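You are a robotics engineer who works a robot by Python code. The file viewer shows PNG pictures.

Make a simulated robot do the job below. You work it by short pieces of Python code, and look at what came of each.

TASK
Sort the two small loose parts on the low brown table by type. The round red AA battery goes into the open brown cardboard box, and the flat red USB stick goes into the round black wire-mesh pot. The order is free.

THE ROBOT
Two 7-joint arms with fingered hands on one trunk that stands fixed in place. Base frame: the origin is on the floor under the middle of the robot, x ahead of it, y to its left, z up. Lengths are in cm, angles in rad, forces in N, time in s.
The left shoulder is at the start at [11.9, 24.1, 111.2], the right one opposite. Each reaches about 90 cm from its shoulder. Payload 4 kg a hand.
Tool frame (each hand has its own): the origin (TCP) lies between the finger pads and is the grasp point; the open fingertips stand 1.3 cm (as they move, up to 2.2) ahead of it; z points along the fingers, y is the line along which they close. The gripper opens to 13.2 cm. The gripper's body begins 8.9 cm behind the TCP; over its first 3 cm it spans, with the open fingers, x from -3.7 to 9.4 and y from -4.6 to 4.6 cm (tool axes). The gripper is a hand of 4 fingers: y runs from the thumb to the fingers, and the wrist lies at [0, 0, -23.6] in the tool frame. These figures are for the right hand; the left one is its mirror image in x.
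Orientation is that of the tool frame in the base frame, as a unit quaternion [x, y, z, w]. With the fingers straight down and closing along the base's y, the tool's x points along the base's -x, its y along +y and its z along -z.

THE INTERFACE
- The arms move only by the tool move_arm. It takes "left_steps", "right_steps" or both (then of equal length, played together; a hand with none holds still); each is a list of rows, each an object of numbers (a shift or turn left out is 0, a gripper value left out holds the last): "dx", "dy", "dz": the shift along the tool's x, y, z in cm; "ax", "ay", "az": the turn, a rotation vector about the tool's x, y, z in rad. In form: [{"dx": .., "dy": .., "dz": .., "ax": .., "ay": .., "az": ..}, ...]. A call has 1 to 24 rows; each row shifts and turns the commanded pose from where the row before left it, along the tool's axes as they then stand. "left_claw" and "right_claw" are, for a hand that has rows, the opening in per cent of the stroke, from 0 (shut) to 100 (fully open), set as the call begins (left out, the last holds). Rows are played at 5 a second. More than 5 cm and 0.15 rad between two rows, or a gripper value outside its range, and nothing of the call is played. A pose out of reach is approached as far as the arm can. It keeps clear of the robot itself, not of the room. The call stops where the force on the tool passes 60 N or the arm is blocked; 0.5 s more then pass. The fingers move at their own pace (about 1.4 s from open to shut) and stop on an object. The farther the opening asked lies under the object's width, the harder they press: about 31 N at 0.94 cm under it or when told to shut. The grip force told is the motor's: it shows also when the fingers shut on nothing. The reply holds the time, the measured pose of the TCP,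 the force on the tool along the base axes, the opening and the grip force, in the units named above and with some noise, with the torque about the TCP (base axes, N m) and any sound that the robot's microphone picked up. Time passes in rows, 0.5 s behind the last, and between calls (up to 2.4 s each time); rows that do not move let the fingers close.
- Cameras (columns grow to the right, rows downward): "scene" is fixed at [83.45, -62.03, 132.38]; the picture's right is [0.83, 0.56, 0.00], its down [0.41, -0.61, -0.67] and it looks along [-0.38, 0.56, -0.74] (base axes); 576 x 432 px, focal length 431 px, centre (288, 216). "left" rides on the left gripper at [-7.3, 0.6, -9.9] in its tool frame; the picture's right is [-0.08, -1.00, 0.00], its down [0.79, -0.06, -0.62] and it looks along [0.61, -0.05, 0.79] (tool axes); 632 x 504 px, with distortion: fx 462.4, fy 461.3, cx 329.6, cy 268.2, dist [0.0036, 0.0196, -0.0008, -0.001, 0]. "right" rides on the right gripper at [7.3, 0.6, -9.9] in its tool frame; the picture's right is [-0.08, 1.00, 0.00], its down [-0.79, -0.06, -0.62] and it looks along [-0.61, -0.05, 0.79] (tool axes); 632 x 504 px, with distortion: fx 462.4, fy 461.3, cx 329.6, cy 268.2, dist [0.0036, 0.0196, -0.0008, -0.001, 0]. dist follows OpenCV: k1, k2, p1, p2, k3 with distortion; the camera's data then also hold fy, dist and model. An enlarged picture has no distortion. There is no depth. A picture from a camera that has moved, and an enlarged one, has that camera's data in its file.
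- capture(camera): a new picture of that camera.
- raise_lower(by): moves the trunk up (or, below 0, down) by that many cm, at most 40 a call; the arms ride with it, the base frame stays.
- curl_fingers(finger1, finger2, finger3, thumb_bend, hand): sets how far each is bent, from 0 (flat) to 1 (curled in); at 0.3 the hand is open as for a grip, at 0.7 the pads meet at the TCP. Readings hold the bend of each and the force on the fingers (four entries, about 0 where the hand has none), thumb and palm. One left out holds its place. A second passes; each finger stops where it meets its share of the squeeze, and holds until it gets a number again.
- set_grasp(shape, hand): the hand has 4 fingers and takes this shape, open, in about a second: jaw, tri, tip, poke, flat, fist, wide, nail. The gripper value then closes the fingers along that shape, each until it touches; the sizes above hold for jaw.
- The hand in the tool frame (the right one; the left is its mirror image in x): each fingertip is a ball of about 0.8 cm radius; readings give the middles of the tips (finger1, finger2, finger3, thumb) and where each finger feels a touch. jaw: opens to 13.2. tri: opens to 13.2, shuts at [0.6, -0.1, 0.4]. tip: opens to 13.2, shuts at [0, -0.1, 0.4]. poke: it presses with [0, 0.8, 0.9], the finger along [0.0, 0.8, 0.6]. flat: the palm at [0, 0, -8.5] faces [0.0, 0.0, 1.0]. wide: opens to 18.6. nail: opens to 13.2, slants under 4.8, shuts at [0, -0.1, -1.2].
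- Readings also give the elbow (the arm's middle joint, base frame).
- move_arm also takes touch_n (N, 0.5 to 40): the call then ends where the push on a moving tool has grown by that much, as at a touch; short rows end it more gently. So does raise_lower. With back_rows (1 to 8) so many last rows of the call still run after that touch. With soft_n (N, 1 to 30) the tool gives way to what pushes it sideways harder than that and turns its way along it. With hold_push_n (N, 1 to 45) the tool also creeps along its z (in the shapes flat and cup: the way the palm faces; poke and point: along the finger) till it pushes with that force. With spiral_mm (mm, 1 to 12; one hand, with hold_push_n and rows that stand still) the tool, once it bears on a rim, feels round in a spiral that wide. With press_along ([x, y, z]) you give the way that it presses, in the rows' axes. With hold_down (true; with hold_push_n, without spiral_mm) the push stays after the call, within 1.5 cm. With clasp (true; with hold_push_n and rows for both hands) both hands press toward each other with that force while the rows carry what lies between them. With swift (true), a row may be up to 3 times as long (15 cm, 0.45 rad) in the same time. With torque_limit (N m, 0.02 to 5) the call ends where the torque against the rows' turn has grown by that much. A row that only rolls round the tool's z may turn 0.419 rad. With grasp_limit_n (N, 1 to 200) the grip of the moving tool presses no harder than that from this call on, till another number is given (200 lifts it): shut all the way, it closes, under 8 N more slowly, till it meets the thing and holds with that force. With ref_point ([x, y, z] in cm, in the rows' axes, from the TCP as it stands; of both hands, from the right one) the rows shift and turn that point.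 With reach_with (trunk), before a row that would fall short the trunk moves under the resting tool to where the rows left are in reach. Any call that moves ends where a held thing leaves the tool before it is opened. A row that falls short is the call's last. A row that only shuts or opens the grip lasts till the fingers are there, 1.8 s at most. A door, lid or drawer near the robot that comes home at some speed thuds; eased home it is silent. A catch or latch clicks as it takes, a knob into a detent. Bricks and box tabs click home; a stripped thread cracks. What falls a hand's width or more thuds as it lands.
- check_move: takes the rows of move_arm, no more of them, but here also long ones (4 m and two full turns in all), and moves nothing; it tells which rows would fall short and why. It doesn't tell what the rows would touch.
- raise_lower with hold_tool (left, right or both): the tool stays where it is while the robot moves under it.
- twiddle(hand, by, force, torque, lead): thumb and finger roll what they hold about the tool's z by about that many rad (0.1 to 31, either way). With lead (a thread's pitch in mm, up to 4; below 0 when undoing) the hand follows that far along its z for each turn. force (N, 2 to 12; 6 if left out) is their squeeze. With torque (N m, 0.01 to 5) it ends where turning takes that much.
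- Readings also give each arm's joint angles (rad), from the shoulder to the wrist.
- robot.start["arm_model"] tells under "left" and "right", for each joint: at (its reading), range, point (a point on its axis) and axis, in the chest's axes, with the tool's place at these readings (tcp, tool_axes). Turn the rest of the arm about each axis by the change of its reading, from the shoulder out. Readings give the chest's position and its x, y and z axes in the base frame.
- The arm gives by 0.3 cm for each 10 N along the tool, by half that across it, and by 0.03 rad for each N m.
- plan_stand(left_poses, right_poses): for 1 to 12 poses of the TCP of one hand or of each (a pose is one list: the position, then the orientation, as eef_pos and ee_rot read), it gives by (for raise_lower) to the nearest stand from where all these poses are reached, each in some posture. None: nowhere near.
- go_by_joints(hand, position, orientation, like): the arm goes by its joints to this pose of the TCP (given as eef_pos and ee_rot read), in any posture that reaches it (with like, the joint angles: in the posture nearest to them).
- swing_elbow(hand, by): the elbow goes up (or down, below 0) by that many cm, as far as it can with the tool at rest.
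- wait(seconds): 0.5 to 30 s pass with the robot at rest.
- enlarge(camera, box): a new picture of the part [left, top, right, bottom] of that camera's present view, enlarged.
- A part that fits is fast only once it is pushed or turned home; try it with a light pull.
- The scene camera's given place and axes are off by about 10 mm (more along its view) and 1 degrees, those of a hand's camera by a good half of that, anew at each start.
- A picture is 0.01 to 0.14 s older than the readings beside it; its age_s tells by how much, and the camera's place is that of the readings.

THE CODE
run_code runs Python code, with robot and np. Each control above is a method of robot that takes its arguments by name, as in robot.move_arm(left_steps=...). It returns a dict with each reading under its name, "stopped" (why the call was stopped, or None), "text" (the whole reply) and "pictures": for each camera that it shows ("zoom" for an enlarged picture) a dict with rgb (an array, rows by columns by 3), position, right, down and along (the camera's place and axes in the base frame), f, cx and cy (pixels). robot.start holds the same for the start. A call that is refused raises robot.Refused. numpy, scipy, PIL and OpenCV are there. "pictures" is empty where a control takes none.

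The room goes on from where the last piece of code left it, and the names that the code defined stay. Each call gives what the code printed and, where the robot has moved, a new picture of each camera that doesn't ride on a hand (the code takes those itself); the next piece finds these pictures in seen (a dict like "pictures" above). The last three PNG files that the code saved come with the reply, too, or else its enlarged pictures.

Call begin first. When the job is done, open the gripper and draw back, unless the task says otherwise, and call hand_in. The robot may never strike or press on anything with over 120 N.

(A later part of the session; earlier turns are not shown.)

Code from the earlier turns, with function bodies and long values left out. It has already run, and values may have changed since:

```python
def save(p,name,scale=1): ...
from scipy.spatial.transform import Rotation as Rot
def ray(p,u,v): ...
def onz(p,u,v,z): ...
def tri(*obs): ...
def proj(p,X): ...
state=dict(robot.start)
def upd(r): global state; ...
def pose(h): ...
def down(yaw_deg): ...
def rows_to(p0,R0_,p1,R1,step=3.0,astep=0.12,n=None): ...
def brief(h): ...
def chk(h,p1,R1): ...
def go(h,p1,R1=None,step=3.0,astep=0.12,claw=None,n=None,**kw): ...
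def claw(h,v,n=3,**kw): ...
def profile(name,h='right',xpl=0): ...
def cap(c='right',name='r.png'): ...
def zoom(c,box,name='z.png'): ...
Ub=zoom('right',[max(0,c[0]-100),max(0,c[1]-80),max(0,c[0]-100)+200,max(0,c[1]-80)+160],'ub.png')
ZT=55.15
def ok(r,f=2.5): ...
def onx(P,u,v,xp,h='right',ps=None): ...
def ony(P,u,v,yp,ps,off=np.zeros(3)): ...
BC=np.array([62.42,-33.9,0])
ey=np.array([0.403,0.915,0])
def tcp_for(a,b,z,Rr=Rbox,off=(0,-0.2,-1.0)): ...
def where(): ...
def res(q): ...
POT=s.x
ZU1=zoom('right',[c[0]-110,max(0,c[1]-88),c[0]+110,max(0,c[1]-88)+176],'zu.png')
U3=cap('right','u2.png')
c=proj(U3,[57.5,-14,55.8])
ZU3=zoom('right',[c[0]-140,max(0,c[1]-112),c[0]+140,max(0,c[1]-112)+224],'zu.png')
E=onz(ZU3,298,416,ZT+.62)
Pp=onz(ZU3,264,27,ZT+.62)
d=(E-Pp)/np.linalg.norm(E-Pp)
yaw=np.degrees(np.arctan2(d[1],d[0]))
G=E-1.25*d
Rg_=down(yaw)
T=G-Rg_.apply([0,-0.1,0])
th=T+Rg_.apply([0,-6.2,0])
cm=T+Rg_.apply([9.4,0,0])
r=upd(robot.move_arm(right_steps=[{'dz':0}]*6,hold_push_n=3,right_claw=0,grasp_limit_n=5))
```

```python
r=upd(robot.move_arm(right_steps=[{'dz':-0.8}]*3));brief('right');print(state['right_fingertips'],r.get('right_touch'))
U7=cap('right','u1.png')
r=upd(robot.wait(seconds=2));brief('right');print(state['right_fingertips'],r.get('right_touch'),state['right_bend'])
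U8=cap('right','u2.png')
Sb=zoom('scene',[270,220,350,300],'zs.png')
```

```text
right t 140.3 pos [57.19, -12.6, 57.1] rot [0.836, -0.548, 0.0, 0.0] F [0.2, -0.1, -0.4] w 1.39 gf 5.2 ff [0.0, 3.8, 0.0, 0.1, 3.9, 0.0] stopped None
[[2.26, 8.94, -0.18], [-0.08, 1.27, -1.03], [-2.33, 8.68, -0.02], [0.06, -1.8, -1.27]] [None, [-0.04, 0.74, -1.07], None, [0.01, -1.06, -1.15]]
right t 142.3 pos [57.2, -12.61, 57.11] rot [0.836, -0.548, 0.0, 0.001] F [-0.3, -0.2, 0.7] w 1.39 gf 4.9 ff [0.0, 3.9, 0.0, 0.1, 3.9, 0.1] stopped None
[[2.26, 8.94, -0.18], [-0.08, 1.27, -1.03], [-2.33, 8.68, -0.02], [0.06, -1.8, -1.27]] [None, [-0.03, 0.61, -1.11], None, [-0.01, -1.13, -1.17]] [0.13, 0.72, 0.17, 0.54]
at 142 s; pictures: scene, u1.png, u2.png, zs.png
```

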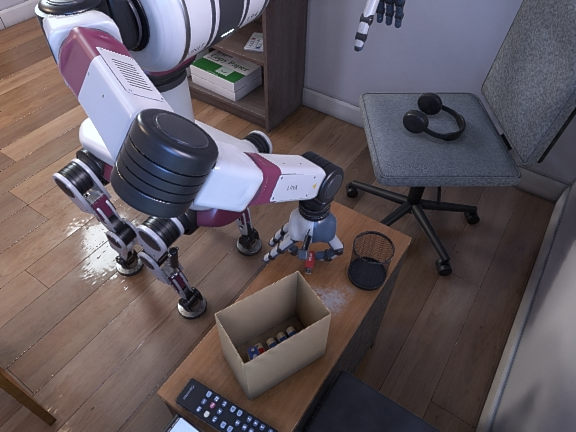

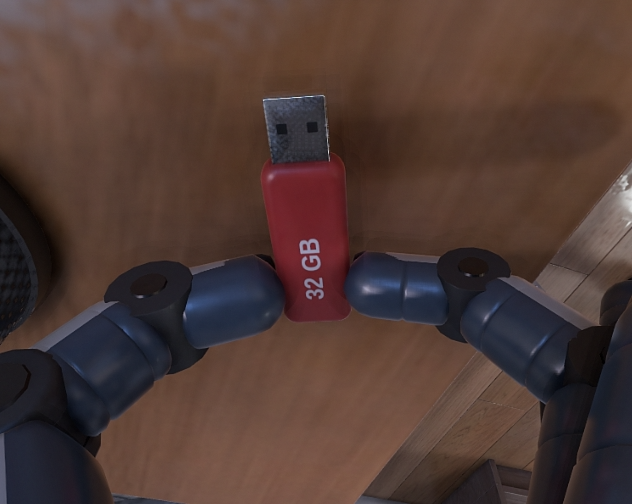

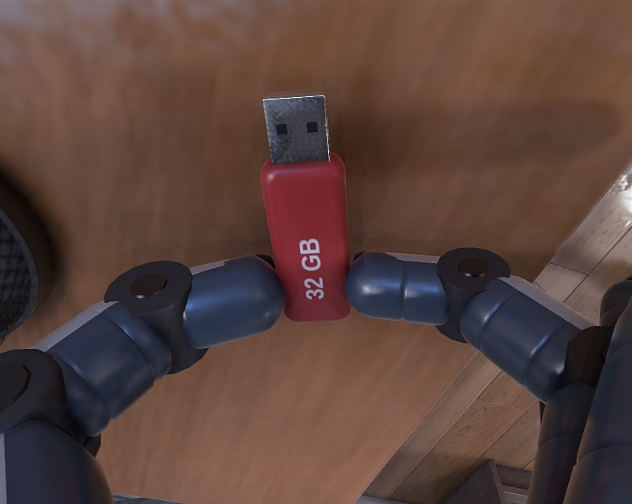

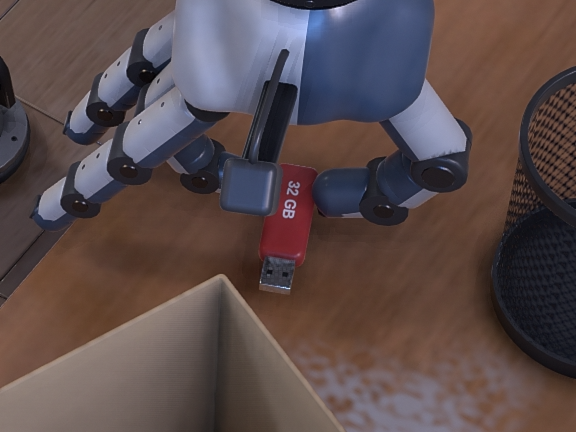

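```python
p,Rr=pose('right')
r=go('right',[56.7,-12.2,63],Rr,step=0.8)
if ok(r): r=go('right',[57,-10,71],Rr,step=1.0)
if ok(r): r=go('right',[59,-8.5,72],down(25),step=1.0,astep=0.07)
ok(r)
U9=cap('right','u2.png')
PIN=np.array([0,-0.2,-0.8])
def Rpot(psi,beta): return down(psi)*Rot.from_rotvec([0,-np.radians(beta),0])
def pot_tcp(psi,beta,z,sh=0.7):
    h=down(psi).apply([1,0,0])
    return np.array([POT[0],POT[1],z])-sh*h-Rpot(psi,beta).apply(PIN)
for psi,beta in [(25,60),(25,70),(10,60),(40,60)]:
    print(psi,beta);chk('right',pot_tcp(psi,beta,66.5),Rpot(psi,beta))
```

```text
right t 144.3 pos [56.49, -12.12, 63.09] rot [0.836, -0.548, -0.001, 0.0] F [0.4, 0.3, 0.2] w 1.38 gf 4.8 ff [0.0, 4.0, 0.0, 0.0, 4.0, 0.1] stopped None
   touch [None, [0.12, 0.73, -1.11], None, [0.06, -1.12, -1.22]] [0.13, 0.72, 0.17, 0.54]
right t 146.6 pos [57.14, -9.96, 70.83] rot [0.836, -0.548, 0.0, 0.001] F [0.2, -0.5, -0.3] w 1.38 gf 4.9 ff [0.0, 4.0, 0.0, 0.1, 3.9, 0.1] stopped None
   touch [None, [0.02, 0.7, -1.09], None, [0.01, -1.04, -1.2]] [0.13, 0.72, 0.17, 0.54]
right t 151.6 pos [58.89, -8.76, 71.99] rot [-0.216, 0.976, 0.001, 0.0] F [0.1, -0.7, -0.1] w 1.38 gf 5.0 ff [0.0, 3.8, 0.0, 0.0, 3.9, 0.1] stopped None
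   touch [None, [-0.02, 0.69, -1.11], None, [0.04, -1.16, -1.19]] [0.13, 0.72, 0.17, 0.54]
25 60
right hand would fall short: row 10, 11, 12 (row 10: joint 5 at its end (1 is at the shoulder); short by 0.3 cm and 0.035 rad; another posture of the arm reaches the last pose; with reach_with the robot looks for a place from which the rows are in reach)
right fingertips at the last pose, as now bent (base frame): [[64.8, 0.2, 64.2], [68.4, -6.6, 66.6], [67.1, 1.0, 68.1], [69.5, -9.5, 66.7]]
25 70
right hand would fall short: row 9, 10, 11, 12 (row 9: joint 5 at its end (1 is at the shoulder); short by 0.7 cm and 0.07 rad; another posture of the arm reaches the last pose; with reach_with the robot looks for a place from which the rows are in reach)
right fingertips at the last pose, as now bent (base frame): [[65.1, 0.4, 64.1], [68.3, -6.6, 66.5], [66.9, 0.9, 68.3], [69.5, -9.5, 66.6]]
10 60
right hand would fall short: row 11, 12 (row 11: joint 5 at its end (1 is at the shoulder); short by 1.0 cm and 0.087 rad; another posture of the arm reaches the last pose; with reach_with the robot looks for a place from which the rows are in reach)
right fingertips at the last pose, as now bent (base frame): [[67.1, 0.9, 64.2], [68.8, -6.6, 66.6], [69.6, 1.1, 68.0], [69.1, -9.7, 66.7]]
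40 60
every row is in reach
right fingertips at the last pose, as now bent (base frame): [[62.7, -1.1, 64.2], [68.0, -6.7, 66.6], [64.8, 0.3, 68.1], [69.8, -9.2, 66.7]]
at 152 s; pictures: scene, u2.png
```

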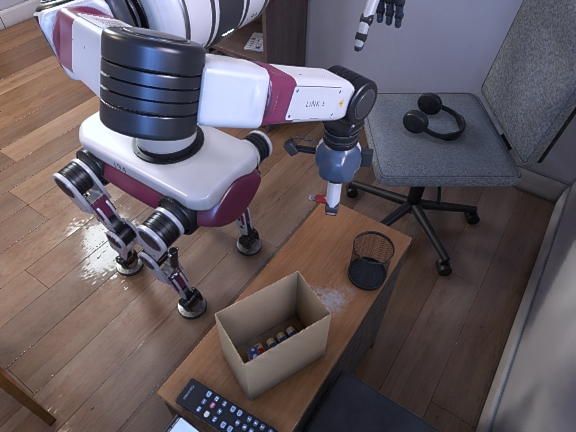

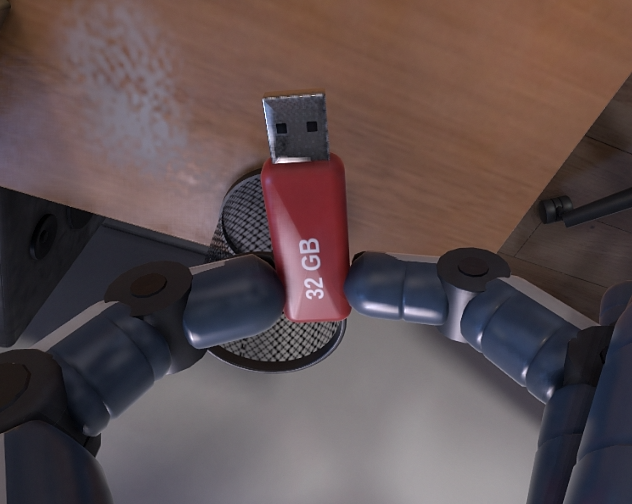

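```python
Rp=Rpot(40,60)
rr=chk('right',pot_tcp(40,60,74),Rp)
if 'every row' in rr['text']:
    r=go('right',[60,-8.5,75],down(40),step=1.0,astep=0.06)
    if ok(r): r=go('right',pot_tcp(40,60,74),Rp,step=1.0,astep=0.05)
    ok(r)
print(state['right_joint angles'],state['right_elbow'])
chk('right',pot_tcp(40,60,66.4),Rp)
V1=cap('right','u2.png')
Sb=zoom('scene',[270,150,440,310],'zs.png')
```

```text
every row is in reach
right fingertips at the last pose, as now bent (base frame): [[62.7, -1.0, 71.6], [68.0, -6.7, 74.1], [64.8, 0.3, 75.5], [69.8, -9.2, 74.2]]
right t 153.1 pos [60.07, -8.38, 74.88] rot [-0.342, 0.94, 0.001, 0.0] F [0.1, 0.1, 1.0] w 1.38 gf 4.7 ff [0.0, 3.9, 0.0, 0.0, 3.9, 0.0] stopped None
   touch [None, [0.06, 0.71, -1.1], None, [0.01, -1.04, -1.18]] [0.13, 0.72, 0.17, 0.54]
right t 157.8 pos [69.49, -7.09, 73.63] rot [-0.299, 0.813, 0.17, 0.47] F [0.0, 0.6, -0.3] w 1.38 gf 5.6 ff [0.0, 3.8, 0.1, 0.0, 3.8, 0.0] stopped None
   touch [None, [-0.02, 0.72, -1.1], None, [-0.01, -1.03, -1.12]] [0.13, 0.72, 0.17, 0.54]
[1.868, 0.888, 1.443, 2.11, -2.861, -0.616, -0.426] [42.15, -49.03, 92.99]
every row is in reach
right fingertips at the last pose, as now bent (base frame): [[62.7, -1.4, 64.1], [67.9, -7.1, 66.5], [64.8, 0.0, 68.0], [69.8, -9.6, 66.6]]
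at 158 s; pictures: scene, u2.png, zs.png
```

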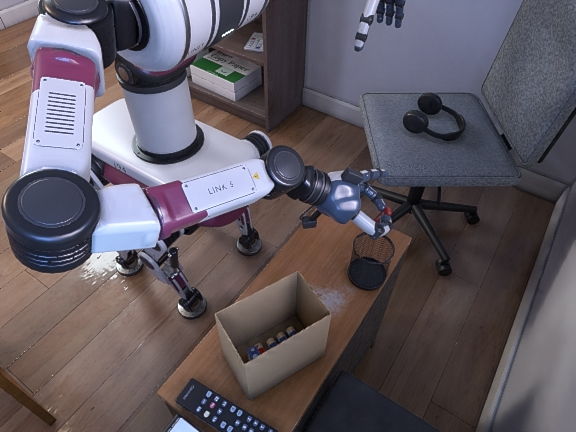

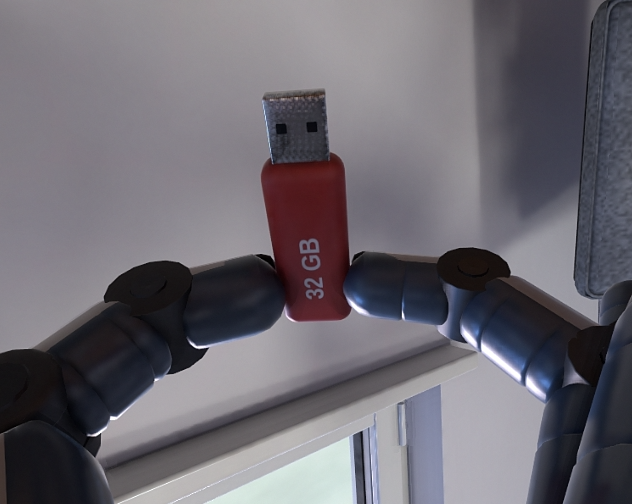

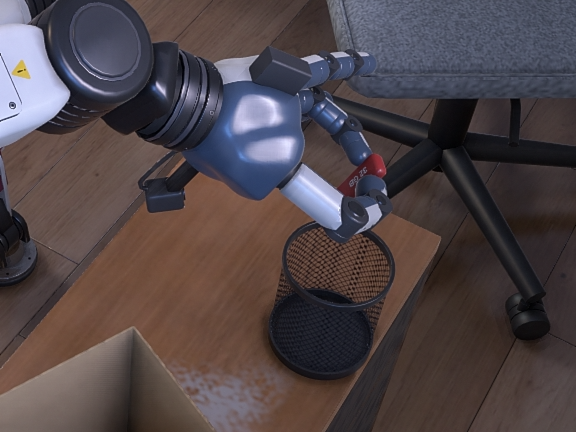

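```python
def wherep():
    p,Rr=pose('right')
    for nm,o in [('pinch',PIN),('plug',[4.55,-0.2,-0.75])]:
        X=p+Rr.apply(o);print('   ',nm,X-[POT[0],POT[1],0])
r=go('right',pot_tcp(40,60,68.5),Rp,step=0.6,touch_n=2.5);wherep();ok(r)
print(state['right_joint angles'],state['right_elbow'])
V2=cap('right','u2.png')
Sb=zoom('scene',[310,190,420,300],'zs.png')
```

```text
right t 160.5 pos [69.48, -7.5, 68.2] rot [-0.294, 0.814, 0.17, 0.471] F [0.5, -0.5, 0.3] w 1.38 gf 5.4 ff [0.1, 3.7, 0.0, 0.0, 3.8, 0.1] stopped None
    pinch [ 0.56  0.22 68.6 ]
    plug [-1.15 -1.2  64.63]
   touch [None, [0.04, 0.74, -1.11], None, [0.01, -1.08, -1.13]] [0.13, 0.72, 0.17, 0.54]
[1.461, 0.855, 1.777, 2.023, -2.869, -0.6, -0.681] [38.34, -48.31, 84.91]
at 160 s; pictures: scene, u2.png, zs.png
```

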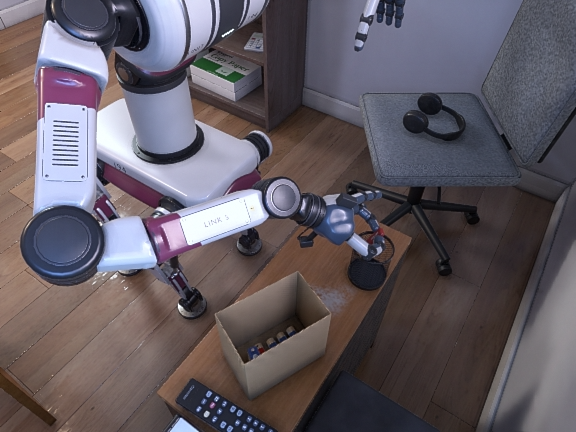

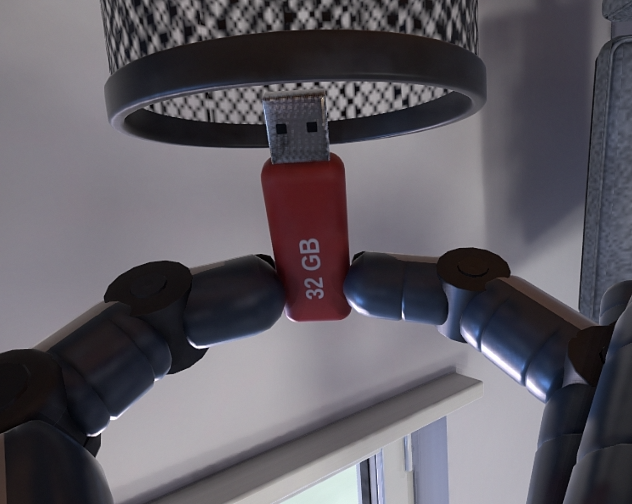

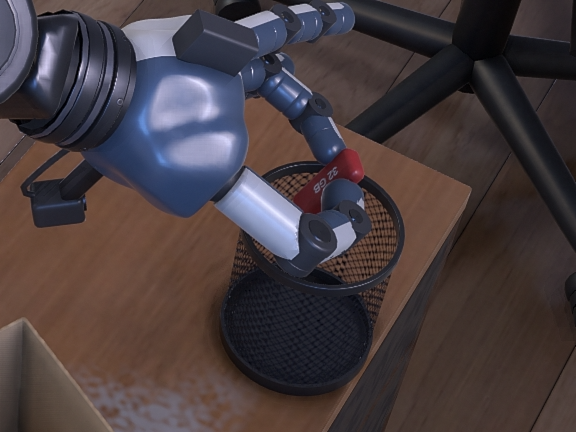

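```python
r=go('right',pot_tcp(40,60,66.5),Rp,step=0.25,touch_n=2.0);wherep();ok(r)
V2=cap('right','u2.png')
Sb=zoom('scene',[310,190,420,300],'zs.png')
```

```text
right t 162.6 pos [69.38, -7.27, 66.0] rot [-0.298, 0.813, 0.173, 0.469] F [0.0, 0.5, -0.2] w 1.38 gf 5.3 ff [0.0, 3.8, 0.1, 0.0, 3.8, 0.0] stopped None
    pinch [ 0.46  0.45 66.4 ]
    plug [-1.24 -0.99 62.43]
   touch [None, [-0.03, 0.7, -1.1], None, [-0.04, -1.13, -1.22]] [0.13, 0.72, 0.17, 0.54]
at 163 s; pictures: scene, u2.png, zs.png
```

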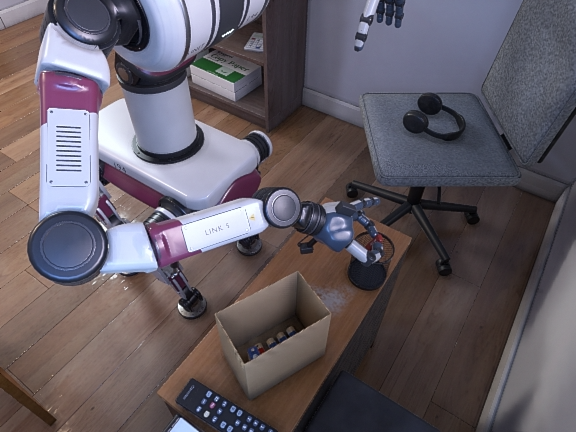

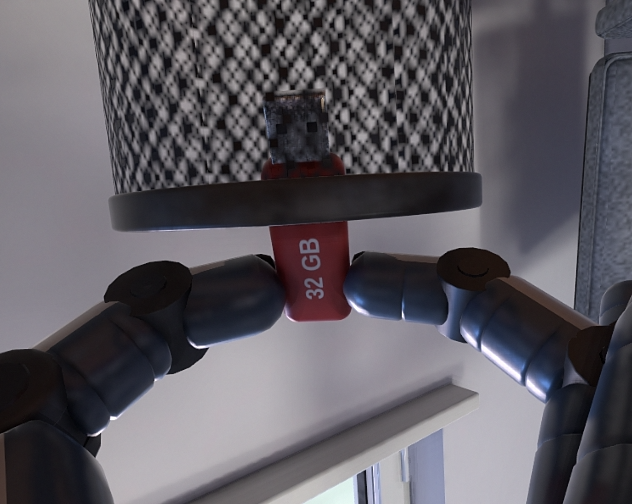

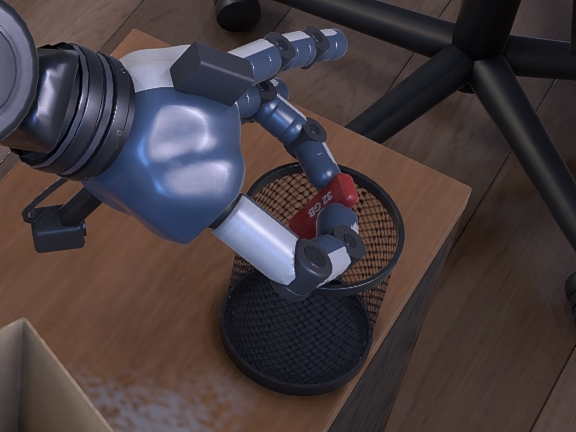

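```python
r=claw('right',24,n=6);print([l for l in r['text'].split('\n') if not l.startswith(('left','right_'))])
r=upd(robot.wait(seconds=1.0))
V3=cap('right','u2.png')
Sb=zoom('scene',[310,190,420,300],'zs.png')
```

```text
right t 165.0 pos [69.39, -7.27, 66.02] rot [-0.298, 0.813, 0.173, 0.469] F [0.0, 0.1, 0.0] w 3.14 gf 0.2 ff [0.0, 0.0, 0.0, 0.1, 0.0, 0.0] stopped None
['time_s: 165.0', "right joints allow a turn about the tool's z of: [4.538, -2.269]", 'trunk travel left (down, up): [-2.8, 32.3]', 'chest position: [17.5, -0.03, 101.59]', 'chest axes: [[0.8269, 0.0, -0.5624], [0.0, 1.0, 0.0], [0.5624, 0.0, 0.8269]]']
at 166 s; pictures: scene, u2.png, zs.png
```

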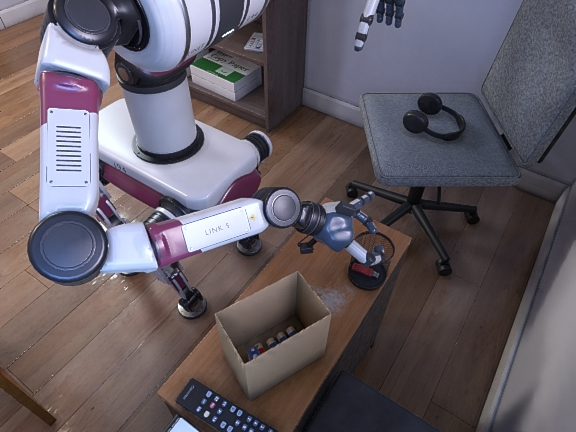

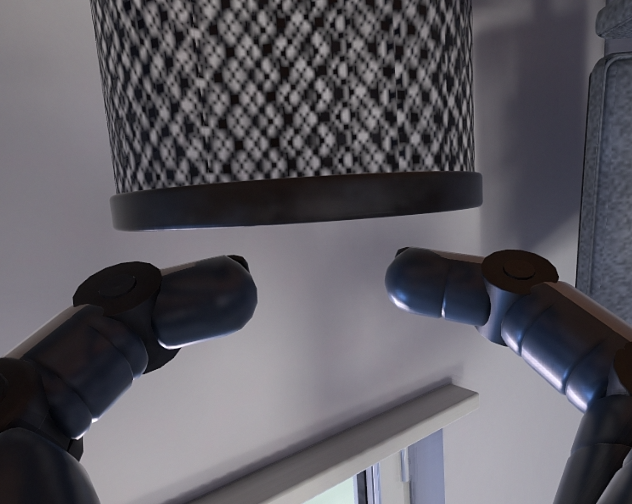

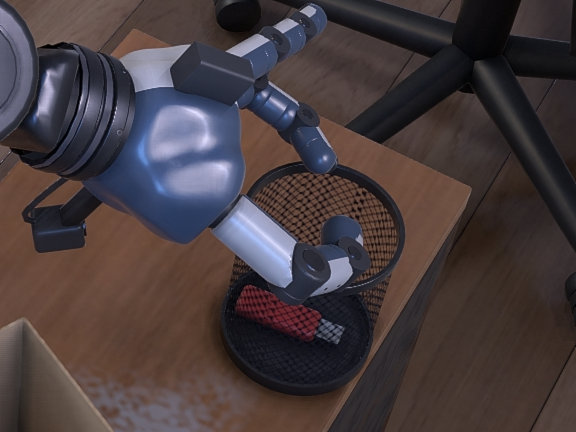

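```python
p,Rr=pose('right')
r=go('right',p+[0,0,10],Rr,step=1.2)
rr=chk('right',[68,-9,78],down(10))
if 'every row' in rr['text'] and not r['stopped']:
    r=go('right',[68,-9,78],down(10),step=2,astep=0.08)
    r=upd(robot.set_grasp(shape='jaw',hand='right'))
    W1=cap('right','u2.png')
    rr=chk('right',[47,-28,88],down(0))
    if 'every row' in rr['text']:
        r=go('right',[47,-28,88],down(0),step=2.5,claw=100)
r=upd(robot.wait(seconds=2));brief('right');brief('left')
Sz=zoom('scene',[270,195,420,310],'zs.png')
Sz2=zoom('scene',[150,255,350,405],'zs2.png')
```

```text
right t 168.3 pos [69.38, -7.26, 75.95] rot [-0.298, 0.813, 0.173, 0.469] F [-1.3, -0.4, -0.7] w 3.14 gf 0.2 ff [0.0, 0.1, 0.0, 0.0, 0.0, 0.1] stopped None
every row is in reach
right fingertips at the last pose, as now bent (base frame): [[64.0, 0.7, 79.4], [67.6, -6.7, 79.2], [68.5, 1.3, 79.1], [68.4, -11.5, 79.4]]
right t 171.7 pos [67.9, -8.97, 78.25] rot [-0.087, 0.996, 0.003, -0.002] F [0.6, -0.8, -0.1] w 3.14 gf 0.0 ff [0.0, 0.0, 0.1, 0.1, 0.1, 0.0] stopped None
every row is in reach
right fingertips at the last pose, as now bent (base frame): [[44.8, -20.4, 87.5], [47.1, -20.5, 87.4], [49.4, -20.4, 87.5], [47.0, -35.3, 87.6]]
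right t 175.5 pos [46.92, -27.9, 87.85] rot [0.0, 1.0, -0.002, 0.004] F [-0.3, -0.5, -0.1] w 13.16 gf 0.1 ff [0.0, 0.0, 0.1, 0.0, 0.0, 0.0] stopped None
right t 177.5 pos [46.92, -27.9, 87.83] rot [0.001, 1.0, -0.003, 0.001] F [0.3, -0.2, -1.0] w 13.16 gf 0.2 ff [0.1, 0.0, 0.0, 0.0, 0.0, 0.0] stopped None
left t 177.5 pos [46.98, 28.01, 88.02] rot [0.0, 1.0, -0.002, 0.0] F [0.6, -0.1, 0.2] w 13.21 gf 0.1 ff [0.1, 0.0, 0.1, 0.0, 0.1, 0.0] stopped None
at 177 s; pictures: scene, u2.png, zs.png, zs2.png
```

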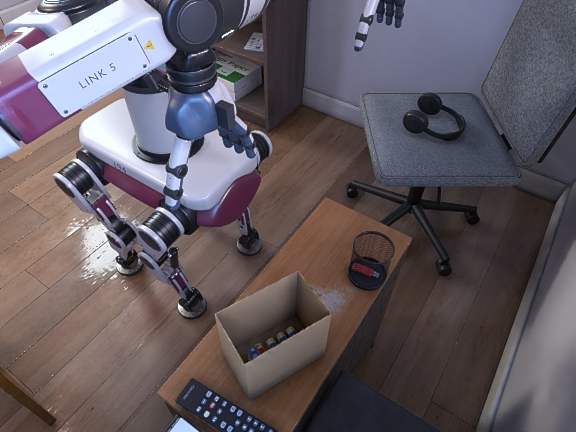

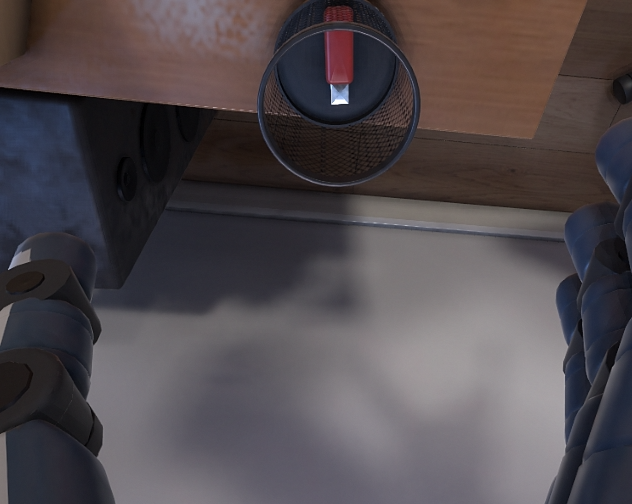

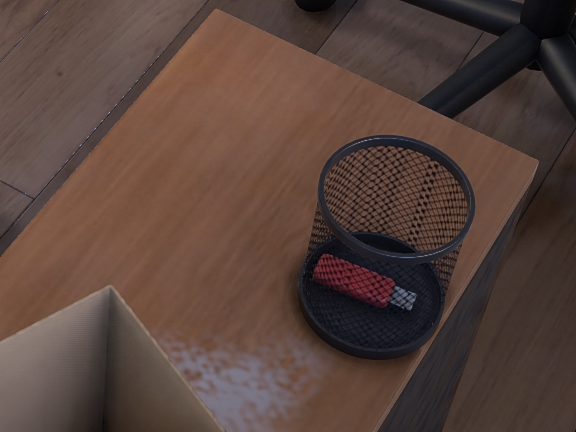

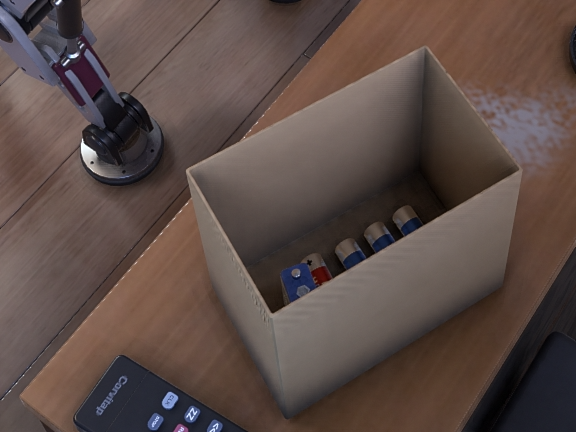

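Request:
hand_in()

```text
Handed in.
```

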